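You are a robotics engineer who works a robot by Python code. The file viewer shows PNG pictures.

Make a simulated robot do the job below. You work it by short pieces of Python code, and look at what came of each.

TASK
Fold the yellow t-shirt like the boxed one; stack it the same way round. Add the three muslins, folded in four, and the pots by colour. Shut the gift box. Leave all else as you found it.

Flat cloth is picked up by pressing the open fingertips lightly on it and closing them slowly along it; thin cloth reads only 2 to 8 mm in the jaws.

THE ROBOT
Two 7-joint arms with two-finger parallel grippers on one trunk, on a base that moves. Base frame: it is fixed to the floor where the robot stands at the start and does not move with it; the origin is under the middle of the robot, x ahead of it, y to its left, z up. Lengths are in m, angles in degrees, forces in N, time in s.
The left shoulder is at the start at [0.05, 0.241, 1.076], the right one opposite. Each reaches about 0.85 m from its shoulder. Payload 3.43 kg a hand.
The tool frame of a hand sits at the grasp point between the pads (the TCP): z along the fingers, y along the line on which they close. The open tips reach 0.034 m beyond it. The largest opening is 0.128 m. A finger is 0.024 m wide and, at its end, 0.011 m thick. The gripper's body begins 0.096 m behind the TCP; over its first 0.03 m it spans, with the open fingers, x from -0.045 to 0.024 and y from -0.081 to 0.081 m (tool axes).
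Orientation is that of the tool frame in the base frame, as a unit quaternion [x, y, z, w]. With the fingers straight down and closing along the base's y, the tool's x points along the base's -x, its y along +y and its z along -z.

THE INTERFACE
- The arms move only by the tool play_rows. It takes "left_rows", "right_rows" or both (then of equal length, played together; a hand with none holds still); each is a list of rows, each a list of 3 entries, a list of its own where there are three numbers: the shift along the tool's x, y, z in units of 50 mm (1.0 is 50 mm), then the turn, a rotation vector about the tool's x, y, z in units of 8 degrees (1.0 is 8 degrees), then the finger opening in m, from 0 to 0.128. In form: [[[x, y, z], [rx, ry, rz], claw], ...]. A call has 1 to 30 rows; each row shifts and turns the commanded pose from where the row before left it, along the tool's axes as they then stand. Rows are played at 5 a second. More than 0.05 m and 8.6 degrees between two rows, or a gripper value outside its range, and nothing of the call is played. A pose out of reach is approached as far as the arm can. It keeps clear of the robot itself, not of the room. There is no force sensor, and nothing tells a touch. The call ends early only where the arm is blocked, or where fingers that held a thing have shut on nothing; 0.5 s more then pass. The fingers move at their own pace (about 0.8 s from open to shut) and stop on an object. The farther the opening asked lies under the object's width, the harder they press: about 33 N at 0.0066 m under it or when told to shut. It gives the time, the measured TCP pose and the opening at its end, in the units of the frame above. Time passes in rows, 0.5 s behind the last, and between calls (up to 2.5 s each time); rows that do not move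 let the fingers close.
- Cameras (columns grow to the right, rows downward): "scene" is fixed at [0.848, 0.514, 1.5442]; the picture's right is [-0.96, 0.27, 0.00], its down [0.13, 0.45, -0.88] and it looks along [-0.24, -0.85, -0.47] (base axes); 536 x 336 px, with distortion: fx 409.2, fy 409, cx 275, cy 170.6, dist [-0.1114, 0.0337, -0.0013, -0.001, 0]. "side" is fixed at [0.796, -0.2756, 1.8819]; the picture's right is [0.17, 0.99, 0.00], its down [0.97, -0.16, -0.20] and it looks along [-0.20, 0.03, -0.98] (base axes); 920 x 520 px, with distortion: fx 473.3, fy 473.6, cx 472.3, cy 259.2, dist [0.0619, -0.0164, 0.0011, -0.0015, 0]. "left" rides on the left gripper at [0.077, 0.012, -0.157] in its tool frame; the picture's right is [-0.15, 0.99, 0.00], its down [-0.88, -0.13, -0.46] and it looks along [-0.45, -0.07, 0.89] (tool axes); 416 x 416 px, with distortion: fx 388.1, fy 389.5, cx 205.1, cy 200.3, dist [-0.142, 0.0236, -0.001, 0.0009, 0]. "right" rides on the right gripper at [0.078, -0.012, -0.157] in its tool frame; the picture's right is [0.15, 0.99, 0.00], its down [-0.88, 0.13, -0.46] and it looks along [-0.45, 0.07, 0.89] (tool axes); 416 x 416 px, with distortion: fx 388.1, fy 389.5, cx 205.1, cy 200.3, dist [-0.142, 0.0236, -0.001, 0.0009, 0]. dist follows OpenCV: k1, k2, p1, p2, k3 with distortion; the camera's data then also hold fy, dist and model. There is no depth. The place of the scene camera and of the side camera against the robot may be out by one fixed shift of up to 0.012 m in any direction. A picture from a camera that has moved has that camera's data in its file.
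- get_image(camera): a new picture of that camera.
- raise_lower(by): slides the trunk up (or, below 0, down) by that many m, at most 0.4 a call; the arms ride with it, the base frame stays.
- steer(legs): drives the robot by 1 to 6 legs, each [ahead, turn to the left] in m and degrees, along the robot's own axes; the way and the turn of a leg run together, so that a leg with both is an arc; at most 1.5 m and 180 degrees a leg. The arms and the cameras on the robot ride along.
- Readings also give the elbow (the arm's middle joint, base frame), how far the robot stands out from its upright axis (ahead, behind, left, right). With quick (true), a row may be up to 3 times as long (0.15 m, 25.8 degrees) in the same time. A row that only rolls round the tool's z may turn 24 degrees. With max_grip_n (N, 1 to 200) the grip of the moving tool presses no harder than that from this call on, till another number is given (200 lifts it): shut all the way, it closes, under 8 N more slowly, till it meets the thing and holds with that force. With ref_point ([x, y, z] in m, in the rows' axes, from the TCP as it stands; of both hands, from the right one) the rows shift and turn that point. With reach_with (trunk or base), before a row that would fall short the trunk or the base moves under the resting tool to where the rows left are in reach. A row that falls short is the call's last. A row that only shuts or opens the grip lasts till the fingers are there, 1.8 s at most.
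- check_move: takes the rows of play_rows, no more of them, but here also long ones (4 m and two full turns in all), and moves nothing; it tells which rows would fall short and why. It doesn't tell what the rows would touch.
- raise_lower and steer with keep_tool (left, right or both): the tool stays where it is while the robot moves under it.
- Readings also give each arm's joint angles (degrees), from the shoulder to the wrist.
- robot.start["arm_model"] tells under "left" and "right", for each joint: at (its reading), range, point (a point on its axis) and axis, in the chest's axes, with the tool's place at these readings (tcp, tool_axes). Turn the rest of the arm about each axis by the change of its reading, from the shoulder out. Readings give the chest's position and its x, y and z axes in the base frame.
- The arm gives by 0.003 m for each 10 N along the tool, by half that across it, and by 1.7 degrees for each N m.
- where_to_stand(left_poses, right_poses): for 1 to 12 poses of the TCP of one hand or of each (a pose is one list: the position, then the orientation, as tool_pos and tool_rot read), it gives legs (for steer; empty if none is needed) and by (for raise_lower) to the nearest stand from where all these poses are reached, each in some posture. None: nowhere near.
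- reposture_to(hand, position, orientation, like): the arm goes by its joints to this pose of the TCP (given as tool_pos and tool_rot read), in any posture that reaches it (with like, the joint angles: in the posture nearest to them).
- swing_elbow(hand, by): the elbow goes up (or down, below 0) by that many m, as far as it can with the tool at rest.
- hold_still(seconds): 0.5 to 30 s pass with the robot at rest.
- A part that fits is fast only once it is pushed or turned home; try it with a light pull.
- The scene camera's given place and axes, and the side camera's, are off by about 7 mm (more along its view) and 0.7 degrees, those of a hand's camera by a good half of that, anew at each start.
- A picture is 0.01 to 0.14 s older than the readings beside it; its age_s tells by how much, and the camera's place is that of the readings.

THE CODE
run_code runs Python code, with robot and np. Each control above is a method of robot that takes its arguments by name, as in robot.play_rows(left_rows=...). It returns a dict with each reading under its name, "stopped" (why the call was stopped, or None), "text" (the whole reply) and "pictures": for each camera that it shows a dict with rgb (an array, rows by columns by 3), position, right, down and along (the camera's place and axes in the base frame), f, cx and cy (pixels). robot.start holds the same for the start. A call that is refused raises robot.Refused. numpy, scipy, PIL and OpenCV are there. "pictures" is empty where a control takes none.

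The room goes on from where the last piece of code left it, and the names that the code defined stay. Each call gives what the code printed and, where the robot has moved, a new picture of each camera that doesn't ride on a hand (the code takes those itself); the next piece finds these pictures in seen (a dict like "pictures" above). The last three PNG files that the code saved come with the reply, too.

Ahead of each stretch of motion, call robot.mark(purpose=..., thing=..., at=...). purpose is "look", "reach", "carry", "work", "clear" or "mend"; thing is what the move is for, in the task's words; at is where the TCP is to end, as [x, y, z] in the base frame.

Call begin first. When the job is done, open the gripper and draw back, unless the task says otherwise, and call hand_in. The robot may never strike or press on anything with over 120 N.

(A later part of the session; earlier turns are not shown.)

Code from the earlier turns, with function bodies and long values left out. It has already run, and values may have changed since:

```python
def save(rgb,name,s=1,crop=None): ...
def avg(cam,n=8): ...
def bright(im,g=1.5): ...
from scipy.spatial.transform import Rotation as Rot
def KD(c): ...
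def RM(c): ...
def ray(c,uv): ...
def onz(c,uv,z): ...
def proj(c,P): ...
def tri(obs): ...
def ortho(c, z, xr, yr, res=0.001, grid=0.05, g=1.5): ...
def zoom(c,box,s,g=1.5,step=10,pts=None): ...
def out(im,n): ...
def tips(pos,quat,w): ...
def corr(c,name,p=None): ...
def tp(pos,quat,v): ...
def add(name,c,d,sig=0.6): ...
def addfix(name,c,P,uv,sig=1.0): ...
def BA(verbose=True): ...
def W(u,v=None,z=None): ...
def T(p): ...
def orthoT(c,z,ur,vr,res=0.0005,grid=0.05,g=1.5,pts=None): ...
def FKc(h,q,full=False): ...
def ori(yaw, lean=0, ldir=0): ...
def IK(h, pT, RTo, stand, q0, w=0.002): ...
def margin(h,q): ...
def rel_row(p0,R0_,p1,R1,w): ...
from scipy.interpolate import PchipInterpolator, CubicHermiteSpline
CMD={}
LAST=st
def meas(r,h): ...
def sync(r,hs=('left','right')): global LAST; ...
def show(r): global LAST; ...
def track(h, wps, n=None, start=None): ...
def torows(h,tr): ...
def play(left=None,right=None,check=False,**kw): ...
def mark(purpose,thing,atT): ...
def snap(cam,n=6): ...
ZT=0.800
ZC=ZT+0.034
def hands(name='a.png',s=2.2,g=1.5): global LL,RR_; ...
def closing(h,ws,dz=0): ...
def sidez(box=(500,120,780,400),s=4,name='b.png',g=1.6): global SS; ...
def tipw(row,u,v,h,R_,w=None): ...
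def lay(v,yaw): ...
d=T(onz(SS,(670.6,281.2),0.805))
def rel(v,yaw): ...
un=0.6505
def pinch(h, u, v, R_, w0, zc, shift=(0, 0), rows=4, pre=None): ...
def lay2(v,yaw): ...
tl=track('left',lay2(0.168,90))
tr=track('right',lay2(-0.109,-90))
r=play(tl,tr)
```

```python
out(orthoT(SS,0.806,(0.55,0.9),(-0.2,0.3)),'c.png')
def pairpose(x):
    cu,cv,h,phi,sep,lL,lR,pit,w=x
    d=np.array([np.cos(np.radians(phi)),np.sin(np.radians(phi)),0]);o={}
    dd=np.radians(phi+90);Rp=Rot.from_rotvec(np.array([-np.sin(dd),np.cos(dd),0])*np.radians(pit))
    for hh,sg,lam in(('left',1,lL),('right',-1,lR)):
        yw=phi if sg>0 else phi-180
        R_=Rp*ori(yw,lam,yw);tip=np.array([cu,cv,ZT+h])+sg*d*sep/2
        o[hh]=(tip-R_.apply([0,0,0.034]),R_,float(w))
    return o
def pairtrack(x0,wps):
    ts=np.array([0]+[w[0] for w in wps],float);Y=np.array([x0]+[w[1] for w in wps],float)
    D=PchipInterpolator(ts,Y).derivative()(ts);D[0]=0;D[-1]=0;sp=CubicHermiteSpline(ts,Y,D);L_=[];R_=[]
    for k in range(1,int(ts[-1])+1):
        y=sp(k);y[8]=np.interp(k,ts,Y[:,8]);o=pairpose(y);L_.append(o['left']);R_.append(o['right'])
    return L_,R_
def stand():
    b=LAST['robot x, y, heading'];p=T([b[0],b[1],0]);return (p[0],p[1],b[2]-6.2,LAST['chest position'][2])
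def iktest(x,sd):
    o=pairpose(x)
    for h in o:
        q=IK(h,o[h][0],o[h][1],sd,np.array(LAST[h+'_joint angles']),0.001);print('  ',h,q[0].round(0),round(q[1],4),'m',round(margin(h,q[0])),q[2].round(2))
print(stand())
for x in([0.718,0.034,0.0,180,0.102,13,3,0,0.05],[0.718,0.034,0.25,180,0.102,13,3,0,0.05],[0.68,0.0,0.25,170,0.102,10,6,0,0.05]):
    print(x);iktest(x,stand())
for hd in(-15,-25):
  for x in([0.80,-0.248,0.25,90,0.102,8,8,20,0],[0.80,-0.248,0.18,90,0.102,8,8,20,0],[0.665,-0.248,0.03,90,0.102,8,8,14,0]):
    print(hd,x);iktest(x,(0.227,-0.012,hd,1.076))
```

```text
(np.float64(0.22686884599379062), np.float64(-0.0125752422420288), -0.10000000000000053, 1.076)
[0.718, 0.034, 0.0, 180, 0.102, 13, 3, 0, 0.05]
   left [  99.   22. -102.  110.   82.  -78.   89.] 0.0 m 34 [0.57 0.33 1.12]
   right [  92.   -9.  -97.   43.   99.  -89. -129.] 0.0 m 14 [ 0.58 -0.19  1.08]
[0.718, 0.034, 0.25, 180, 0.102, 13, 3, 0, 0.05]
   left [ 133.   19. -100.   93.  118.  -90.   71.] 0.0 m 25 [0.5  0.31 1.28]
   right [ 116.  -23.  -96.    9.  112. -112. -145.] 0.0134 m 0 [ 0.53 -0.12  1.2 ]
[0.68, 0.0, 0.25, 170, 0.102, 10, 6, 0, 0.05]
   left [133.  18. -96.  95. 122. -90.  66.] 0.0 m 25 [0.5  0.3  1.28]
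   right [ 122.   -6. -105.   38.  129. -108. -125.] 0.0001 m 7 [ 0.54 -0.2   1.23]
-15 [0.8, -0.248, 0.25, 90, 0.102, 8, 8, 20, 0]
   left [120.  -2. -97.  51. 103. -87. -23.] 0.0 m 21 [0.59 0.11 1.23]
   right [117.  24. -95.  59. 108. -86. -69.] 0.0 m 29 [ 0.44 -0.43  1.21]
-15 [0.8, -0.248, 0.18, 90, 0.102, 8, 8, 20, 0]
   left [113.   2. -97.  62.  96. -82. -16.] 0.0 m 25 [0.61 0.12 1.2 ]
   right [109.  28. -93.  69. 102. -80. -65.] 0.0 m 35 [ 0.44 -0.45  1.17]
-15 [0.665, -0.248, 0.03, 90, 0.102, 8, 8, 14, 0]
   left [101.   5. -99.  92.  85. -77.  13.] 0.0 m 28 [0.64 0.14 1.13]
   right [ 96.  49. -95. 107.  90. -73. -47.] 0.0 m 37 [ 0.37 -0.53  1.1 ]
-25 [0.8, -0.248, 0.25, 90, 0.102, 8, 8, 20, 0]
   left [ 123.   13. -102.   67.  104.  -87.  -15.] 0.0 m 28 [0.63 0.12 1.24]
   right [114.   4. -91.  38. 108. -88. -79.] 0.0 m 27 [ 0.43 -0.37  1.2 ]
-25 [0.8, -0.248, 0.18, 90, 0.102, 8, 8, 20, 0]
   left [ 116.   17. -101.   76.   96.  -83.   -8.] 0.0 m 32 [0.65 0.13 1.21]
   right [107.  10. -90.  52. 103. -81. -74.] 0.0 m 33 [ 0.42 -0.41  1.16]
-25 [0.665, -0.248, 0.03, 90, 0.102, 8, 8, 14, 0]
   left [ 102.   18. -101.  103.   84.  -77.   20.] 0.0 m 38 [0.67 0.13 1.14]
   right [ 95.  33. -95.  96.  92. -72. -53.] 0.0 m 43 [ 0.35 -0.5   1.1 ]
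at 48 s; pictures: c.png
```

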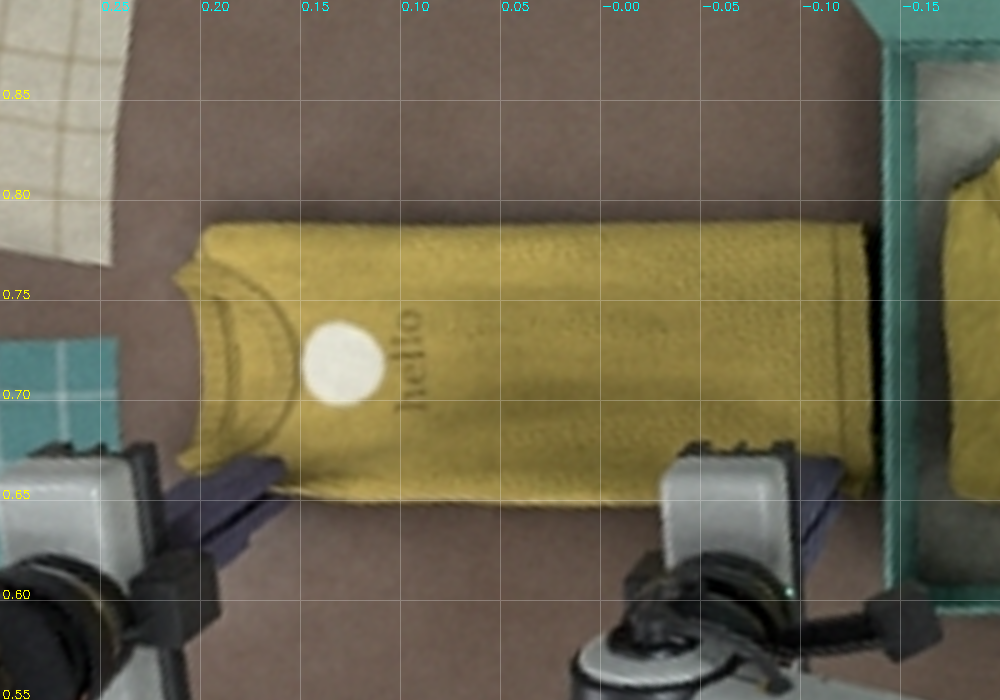

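```python
x0=[0.661,0.0295,0.010,90,0.277,0,0,14,0]
o=pairpose(x0);print([(o[h][0]-CMD[h][0],np.degrees((o[h][1]*CMD[h][1].inv()).magnitude())) for h in o])
xh=[0.717,0.034,0.04,180,0.102,13,3,0,0.055]
tl,tr=pairtrack(x0,[(2,[0.660,0.0295,0.012,90,0.277,0,0,14,0.032]),(6,[0.657,0.0295,0.055,92,0.275,0,0,11,0.045]),(14,[0.69,0.032,0.07,137,0.20,7,2,4,0.055]),(22,xh)])
r=play(tl,tr,check=True)
if 'every row' in r['text']:
    mark('clear','yellow t-shirt',tl[5][0]) 
    mark('reach','yellow t-shirt',tl[-1][0])
    r=play(tl,tr)
    hands();sidez()
```

```text
[(array([ 0.,  0., -0.]), np.float64(0.0)), (array([ 0., -0., -0.]), np.float64(0.0))]
left rows 22 max step 0.3 max turn 0.9
right rows 22 max step 0.42 max turn 0.91
every row is in reach
t 57.4 stopped None base [0.2269, 0.012, 6.1] chest z 1.0759
  left [0.6591 0.0345 0.873 ] err mm [ 0.7  0.5 -0.1] rot err [ 0.2 -0.2 -0.1] w 0.0553 q [ 116   19 -113  110   96  -69   87]
  right [0.7704 0.0343 0.8748] err mm [0.6 0.3 0.8] rot err [ 0.  -0.  -0.1] w 0.0556 q [  98   -9  -99   42  105  -90 -130]
at 57 s; pictures: scene, side, a.png, b.png
```

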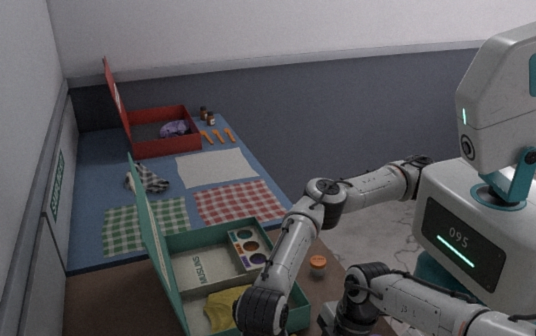

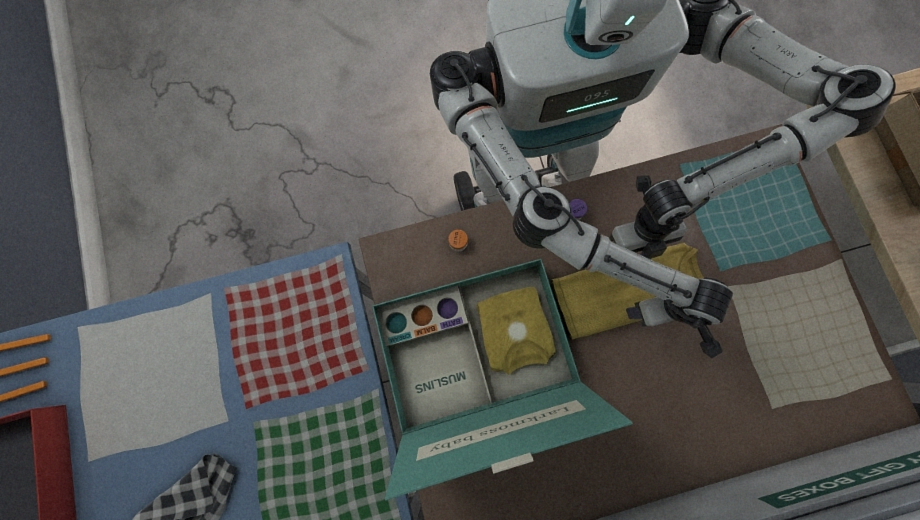

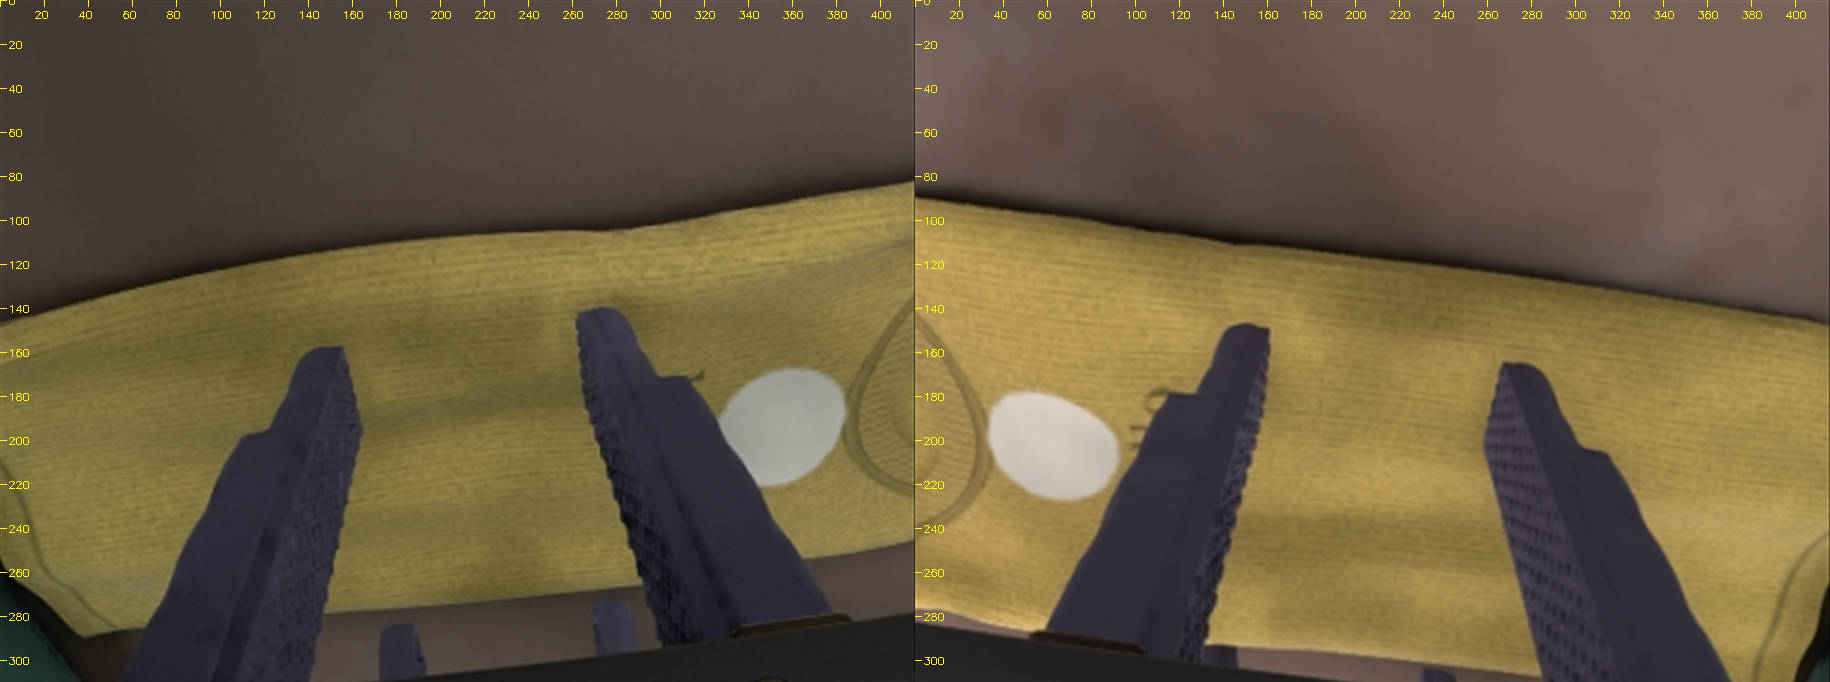

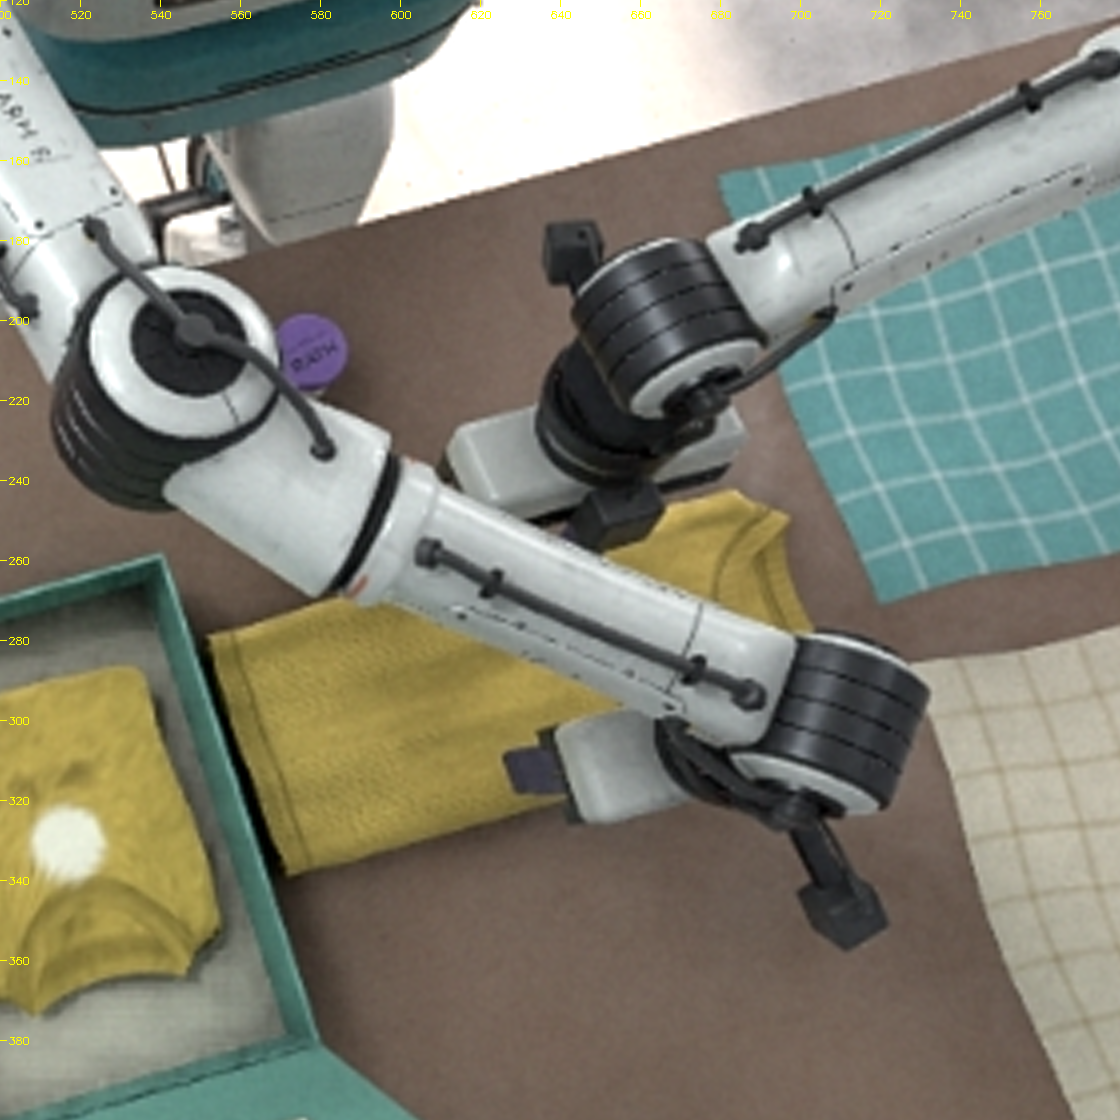

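```python
out(np.hstack([orthoT(LL,0.808,(0.6,0.85),(-0.17,0.23),0.0005),orthoT(RR_,0.808,(0.6,0.85),(-0.17,0.23),0.0005)]),'a.png')
print(T(tri([(LL,(354,194)),(RR_,(64,202.5)),])[0]))
print(T(onz(LL,(210,106),0.808)),T(onz(RR_,(210,117),0.808)),T(onz(LL,(215,272),0.808)),T(onz(RR_,(210,299),0.808)))
print(T(tri([(LL,(210,106)),(RR_,(210,299))])[0]),T(tri([(LL,(215,272)),(RR_,(210,117))])[0]))
```

```text
[0.7217 0.1257 0.8128]
[0.6455 0.038  0.808 ] [0.7914 0.039  0.808 ] [0.7897 0.022  0.808 ] [0.649  0.0164 0.808 ]
[0.6475 0.0272 0.8066] [0.7906 0.0304 0.807 ]
at 57 s; pictures: a.png
```

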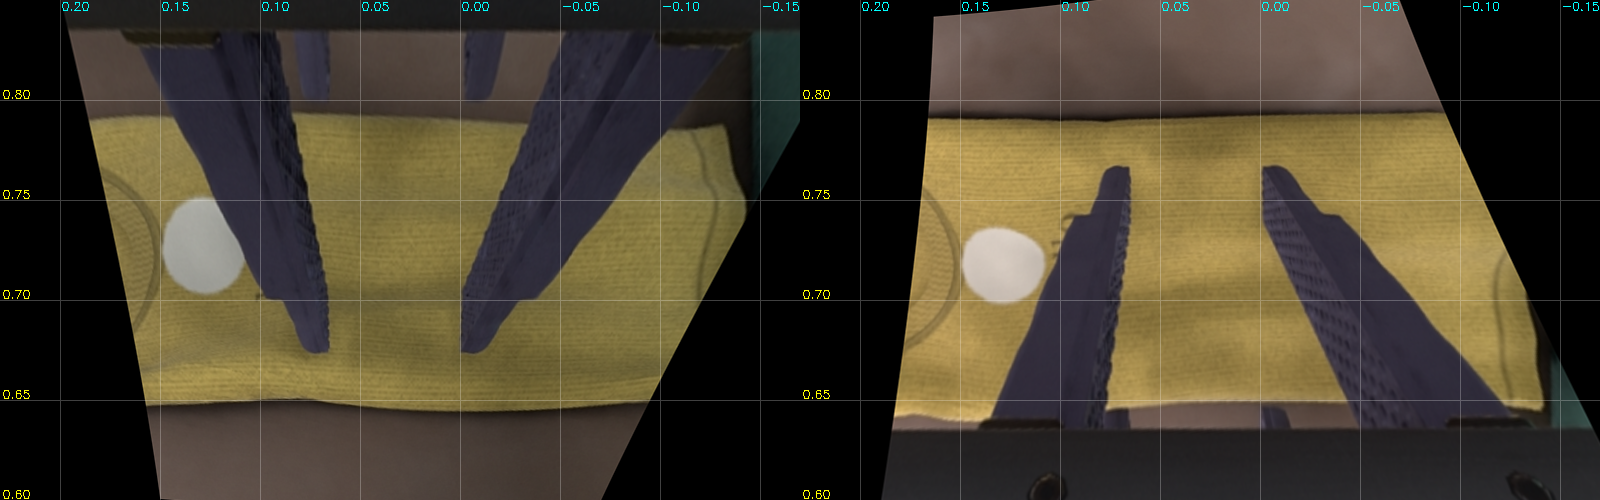

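```python
xg=[0.7195,0.034,0.0015,180,0.101,13,3,0,0.055]
tl,tr=pairtrack(xh,[(5,xg)])
tl=[(p+np.array([0,0,0.0018*(i+1)/5]),R_,w) for i,(p,R_,w) in enumerate(tl)]
def addclose(t,w0,step=0.006):
    t=list(t);t.append(t[-1])
    for x in list(np.linspace(w0,0.016,int(round((w0-0.016)/step))+1)[1:])+[0.008,0.0,0.0]: t.append((t[-1][0],t[-1][1],float(x)))
    return t
mark('reach','yellow t-shirt',tl[-1][0])
r=play(addclose(tl,0.055),addclose(tr,0.055))
hands();sidez()
```

```text
t 68.4 stopped None base [0.2269, 0.012, 6.1] chest z 1.0764
  left [0.6622 0.0339 0.8398] err mm [ 0.9 -0.1  3.4] rot err [ 0.1 -0.3 -0.1] w 0.008 q [ 113   18 -116  109   92  -65   89]
  right [0.7724 0.0347 0.8384] err mm [0.6 0.7 2.9] rot err [ 0.1 -0.3 -0. ] w 0.0088 q [  94  -10 -101   41  103  -87 -130]
at 68 s; pictures: scene, side, a.png, b.png
```

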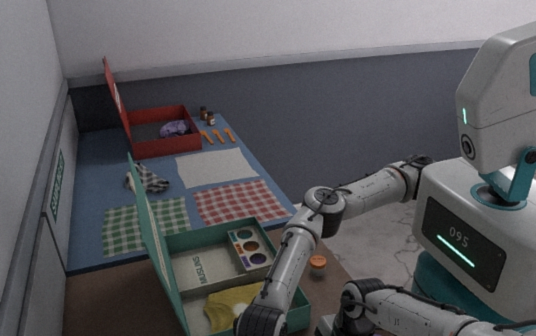

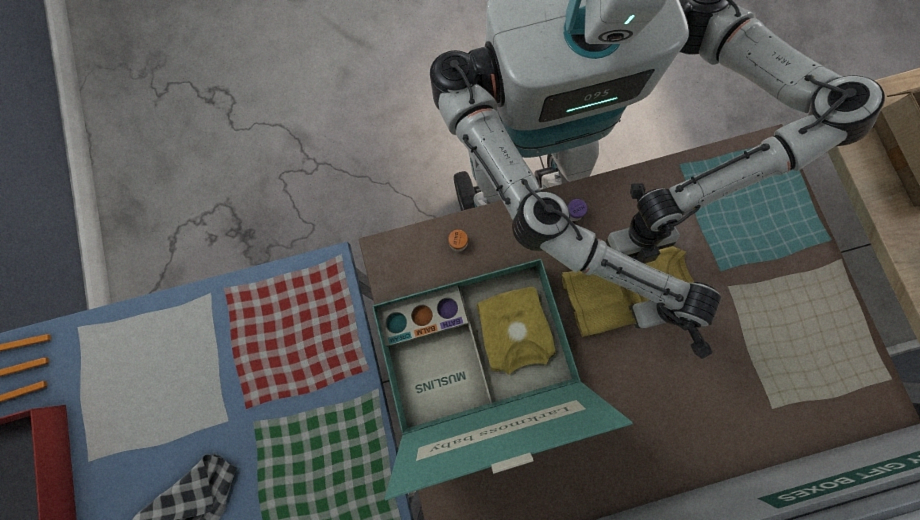

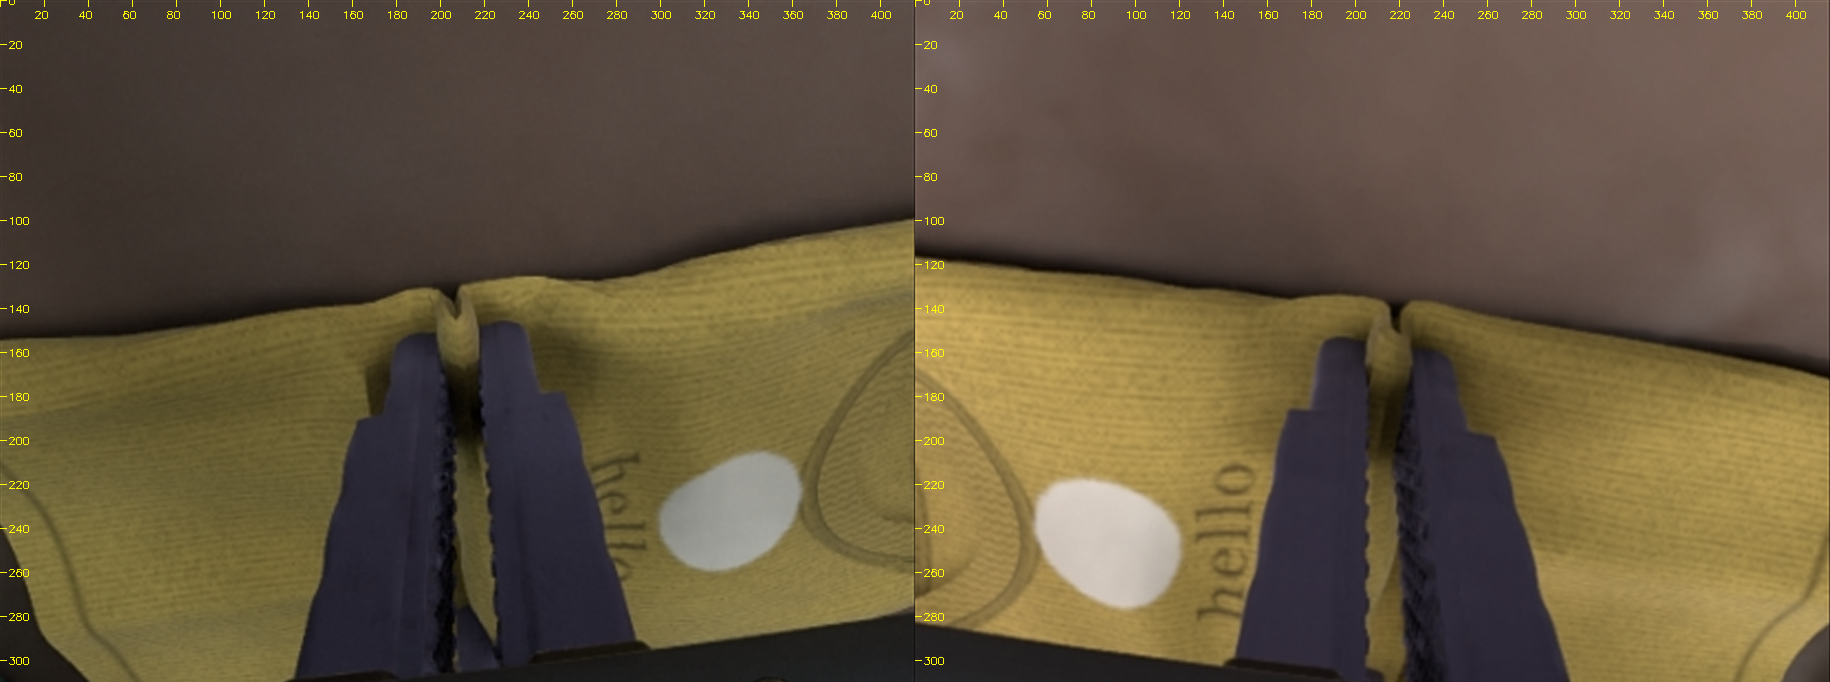

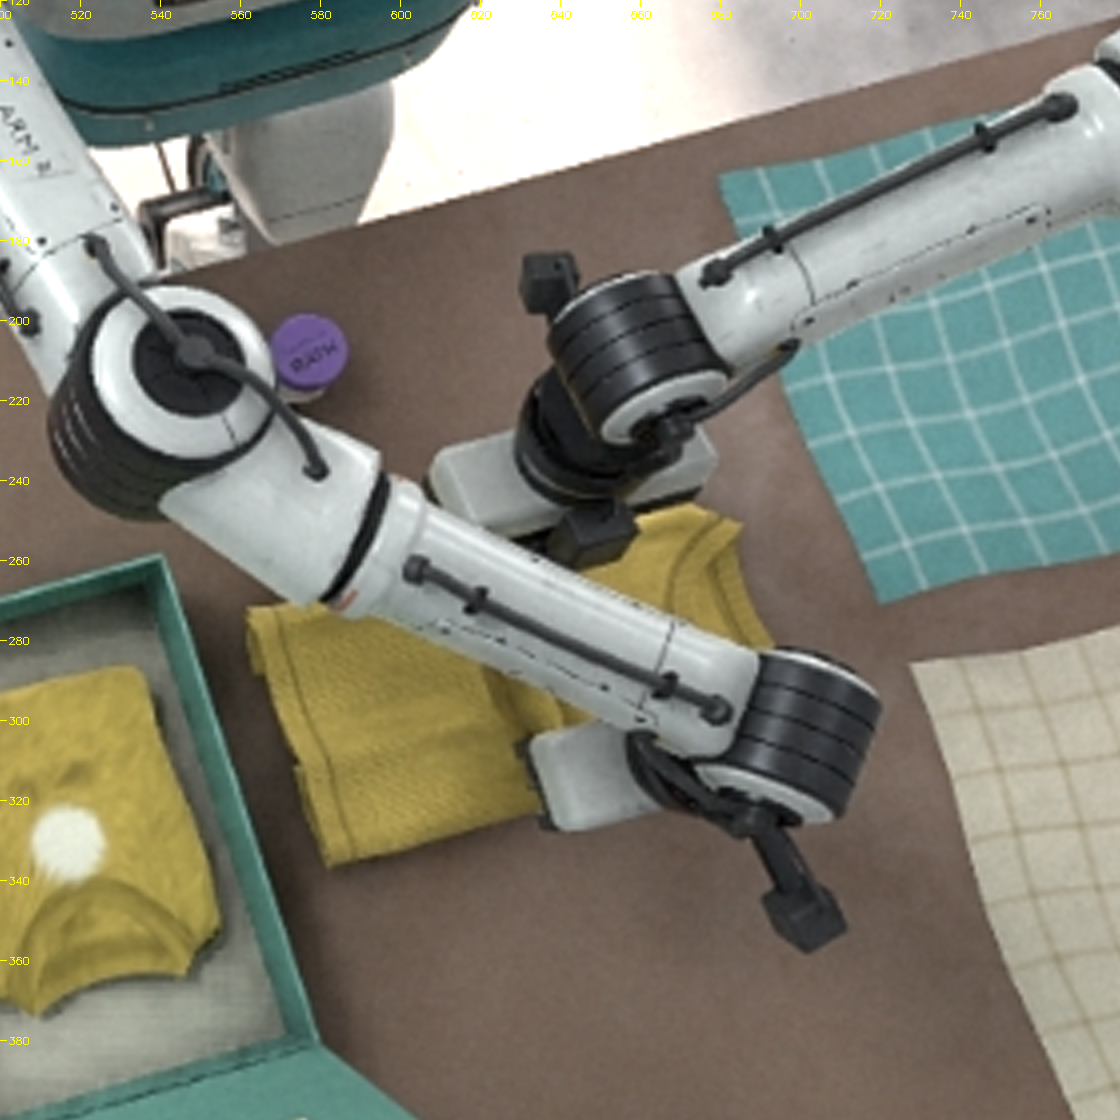

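```python
for x in([0.75,-0.2,0.25,100,0.101,13,3,18,0],[0.80,-0.248,0.235,90,0.101,14,2,22,0],[0.81,-0.248,0.19,90,0.101,14,2,22,0],[0.74,-0.248,0.10,90,0.101,12,4,22,0],[0.668,-0.248,0.03,90,0.101,9,7,20,0]):
    print(x);iktest(x,stand())
xg2=list(xg);xg2[8]=0
wp=[(7,[0.714,0.033,0.12,180,0.101,13,3,0,0]),(12,[0.70,0.02,0.205,170,0.101,13,3,1,0]),(19,[0.70,-0.08,0.25,125,0.101,13,3,10,0]),(27,[0.785,-0.246,0.245,90,0.101,14,2,22,0])]
tl,tr=pairtrack(xg2,wp)
r=play(tl,tr,check=True)
```

```text
[0.75, -0.2, 0.25, 100, 0.101, 13, 3, 18, 0]
   left [122.  -8. -92.  60. 106. -84. -12.] 0.0 m 15 [0.54 0.17 1.24]
   right [ 128.   46. -101.   89.  108.  -90.  -58.] 0.0 m 25 [ 0.46 -0.46  1.21]
[0.8, -0.248, 0.235, 90, 0.101, 14, 2, 22, 0]
   left [115. -20. -90.  36. 100. -80. -35.] 0.0002 m 3 [0.54 0.11 1.2 ]
   right [ 123.   48. -101.   86.   99.  -87.  -53.] 0.0 m 28 [ 0.46 -0.47  1.2 ]
[0.81, -0.248, 0.19, 90, 0.101, 14, 2, 22, 0]
   left [110. -18. -90.  41.  96. -77. -32.] 0.0001 m 5 [0.55 0.11 1.17]
   right [116.  50. -98.  88.  95. -84. -52.] 0.0 m 31 [ 0.47 -0.48  1.17]
[0.74, -0.248, 0.1, 90, 0.101, 12, 4, 22, 0]
   left [103. -11. -93.  70.  84. -74.  -9.] 0.0 m 12 [0.57 0.15 1.14]
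   right [103.  64. -92. 112.  85. -79. -42.] 0.0 m 32 [ 0.42 -0.52  1.11]
[0.668, -0.248, 0.03, 90, 0.101, 9, 7, 20, 0]
   left [ 96. -12. -95.  82.  76. -77.   5.] 0.0 m 11 [0.57 0.14 1.11]
   right [ 88.  76. -87. 127.  79. -73. -39.] 0.0 m 17 [ 0.37 -0.55  1.07]
left rows 27 max step 0.64 max turn 0.97
right rows 27 max step 0.59 max turn 0.97
left hand would fall short: row 26, 27 (row 26: the arm would meet the robot's body; short by 0.003 m and 1.0 degrees; no clear posture reaches the last pose from here; it does with the base 0.2 m ahead and 0.0 to the left and the trunk moved by -0.15; with reach_with the robot looks for a place from which the rows are in reach)
at 68 s; pictures: scene, side
```

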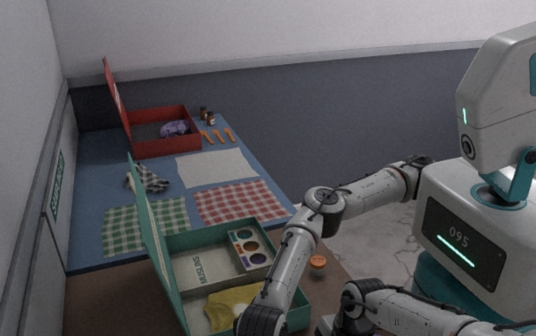

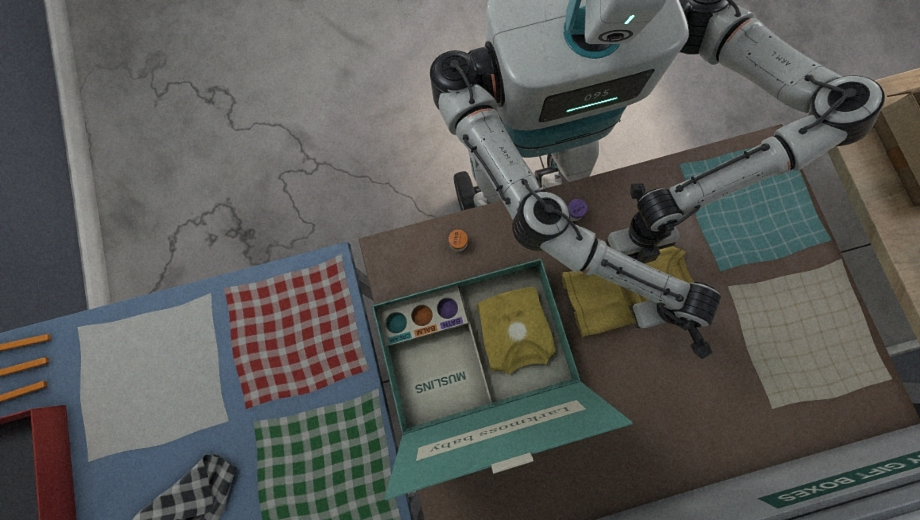

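```python
def rotabout(p,c,deg):
    a=np.radians(deg);d=np.array(p[:2])-np.array(c[:2]);return np.array(c[:2])+np.array([[np.cos(a),-np.sin(a)],[np.sin(a),np.cos(a)]])@d
pre=rotabout((0.765,-0.247),stand(),18);print(pre)
xpre=[pre[0],pre[1],0.25,108,0.101,9,7,18,0]
wp=[(7,[0.716,0.033,0.12,180,0.101,13,3,0,0]),(12,[0.715,0.02,0.205,168,0.101,12,4,2,0]),(23,xpre)]
tl,tr=pairtrack(xg2,wp)
r=play(tl,tr,check=True)
if 'every row' in r['text']:
    mark('carry','yellow t-shirt',tl[-1][0])
    r=play(tl,tr)
    hands();sidez((450,150,780,450))
```

```text
[ 0.8111 -0.0692]
left rows 23 max step 0.45 max turn 0.96
right rows 23 max step 0.45 max turn 0.96
every row is in reach
t 73.5 stopped None base [0.2269, 0.012, 6.1] chest z 1.0762
  left [ 0.7846 -0.0197  1.0813] err mm [ 0.6 -0.4 -0.6] rot err [ 0.2 -0.1  0.1] w 0.0077 q [120   5 -94  64 102 -89 -15]
  right [ 0.8191 -0.1247  1.0821] err mm [ 1.1 -0.3  0. ] rot err [-0.2  0.   0.2] w 0.008 q [119  22 -97  63 111 -87 -67]
at 74 s; pictures: scene, side, a.png, b.png
```

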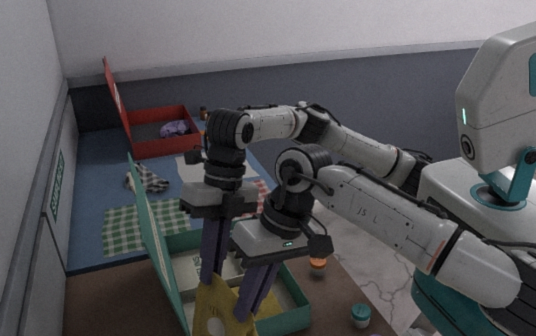

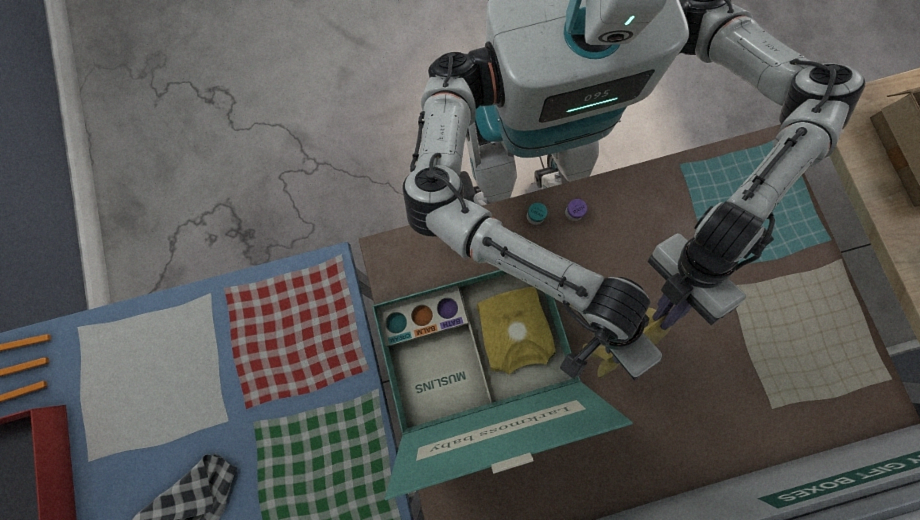

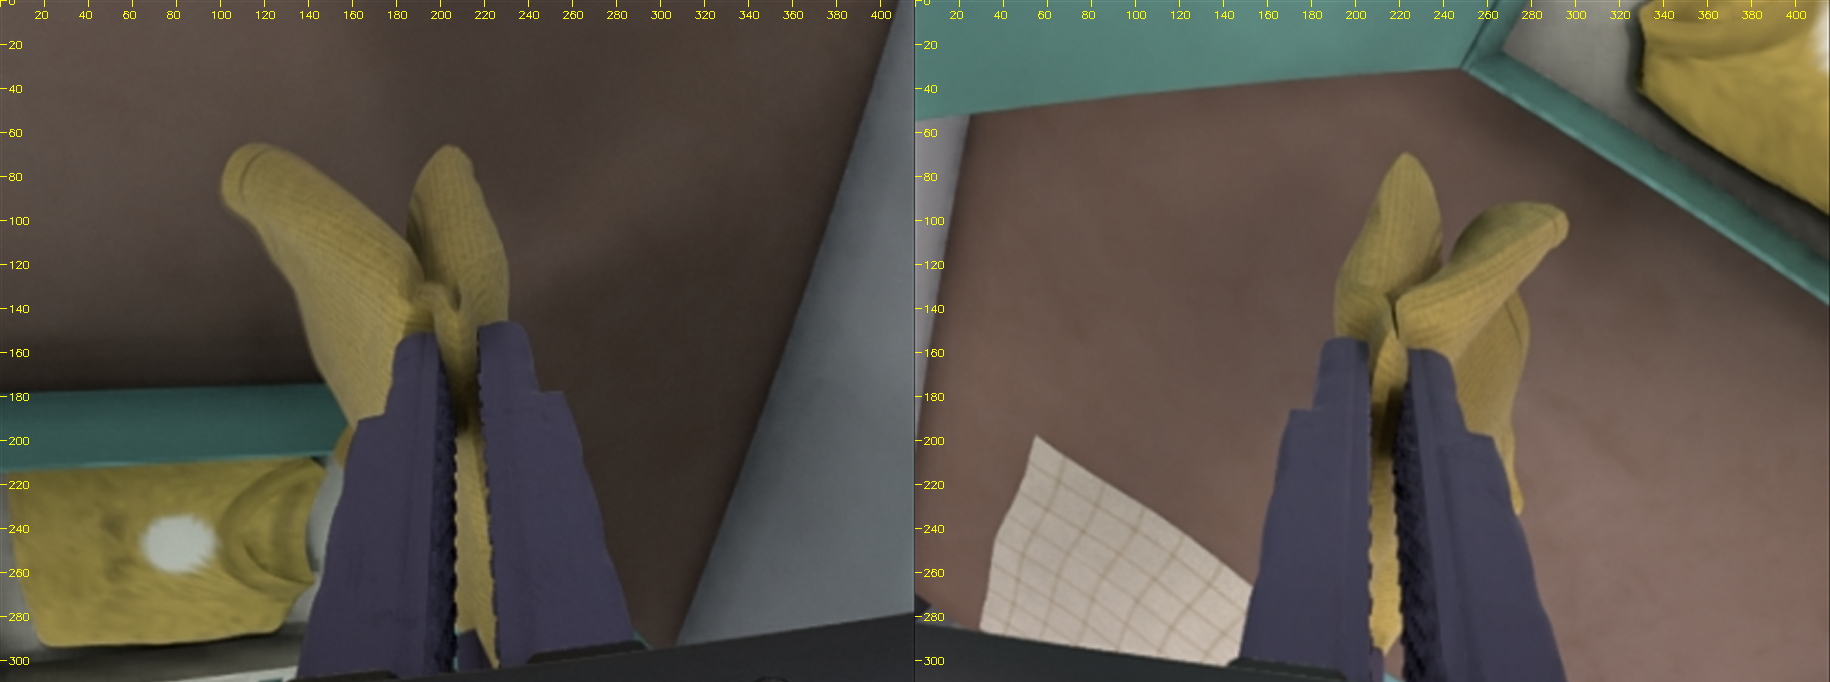

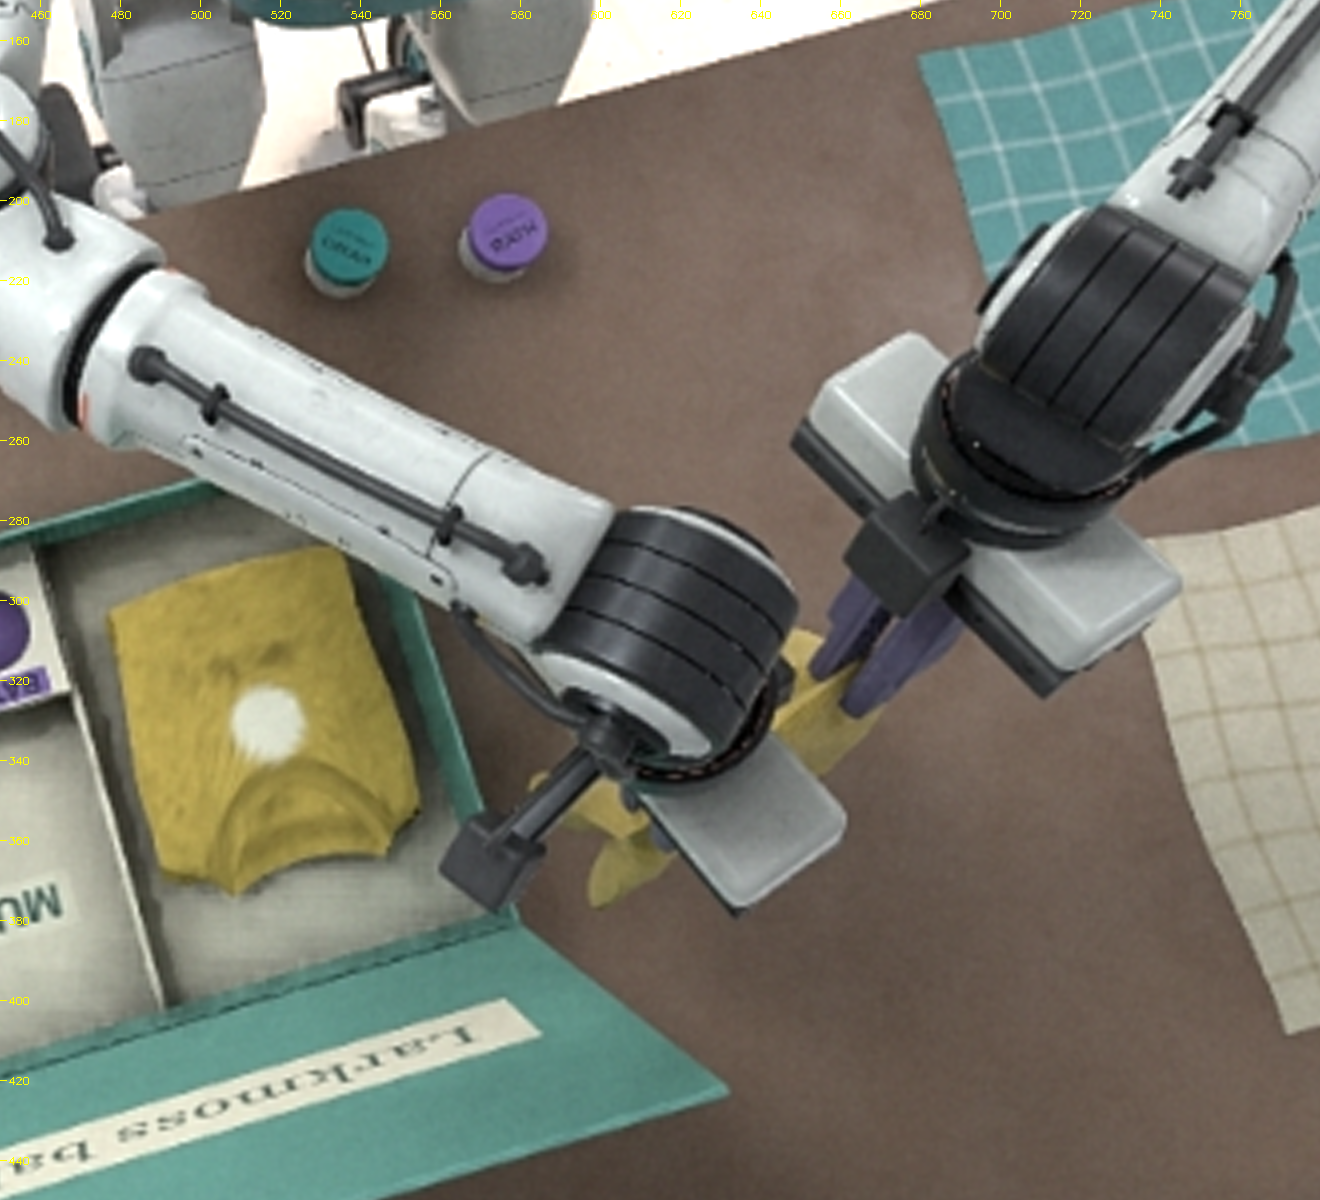

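```python
mark('carry','yellow t-shirt',(0.755,-0.247,1.082))
def drive(legs,**kw):
    old={h:CMD[h][2] for h in CMD}
    r=robot.steer(legs=legs,**kw);sync(r);show(r);return r
r=drive([[0,-18]])
def tipof(h): return CMD[h][0]+CMD[h][1].apply([0,0,0.034])
print(tipof('left'),tipof('right'),stand())
hands();sidez((430,230,680,450),5)
CC=snap('scene');out(zoom(CC,(130,150,400,336),5,2.0,20),'c.png')
```

```text
t 76.2 stopped None base [0.2278, 0.0139, -11.5] chest z 1.0762
  left [ 0.7543 -0.1918  1.0822] err mm [0. 0. 0.] rot err [0. 0. 0.] w 0.0077 q [120   6 -94  64 102 -89 -15]
  right [ 0.7544 -0.3023  1.0826] err mm [0. 0. 0.] rot err [0. 0. 0.] w 0.0077 q [119  22 -96  63 111 -87 -67]
[ 0.7647 -0.1972  1.0503] [ 0.7648 -0.2982  1.0505] (np.float64(0.22796878063720716), np.float64(-0.010783554830616824), -17.7, 1.0762)
at 78 s; pictures: scene, side, a.png, b.png, c.png
```

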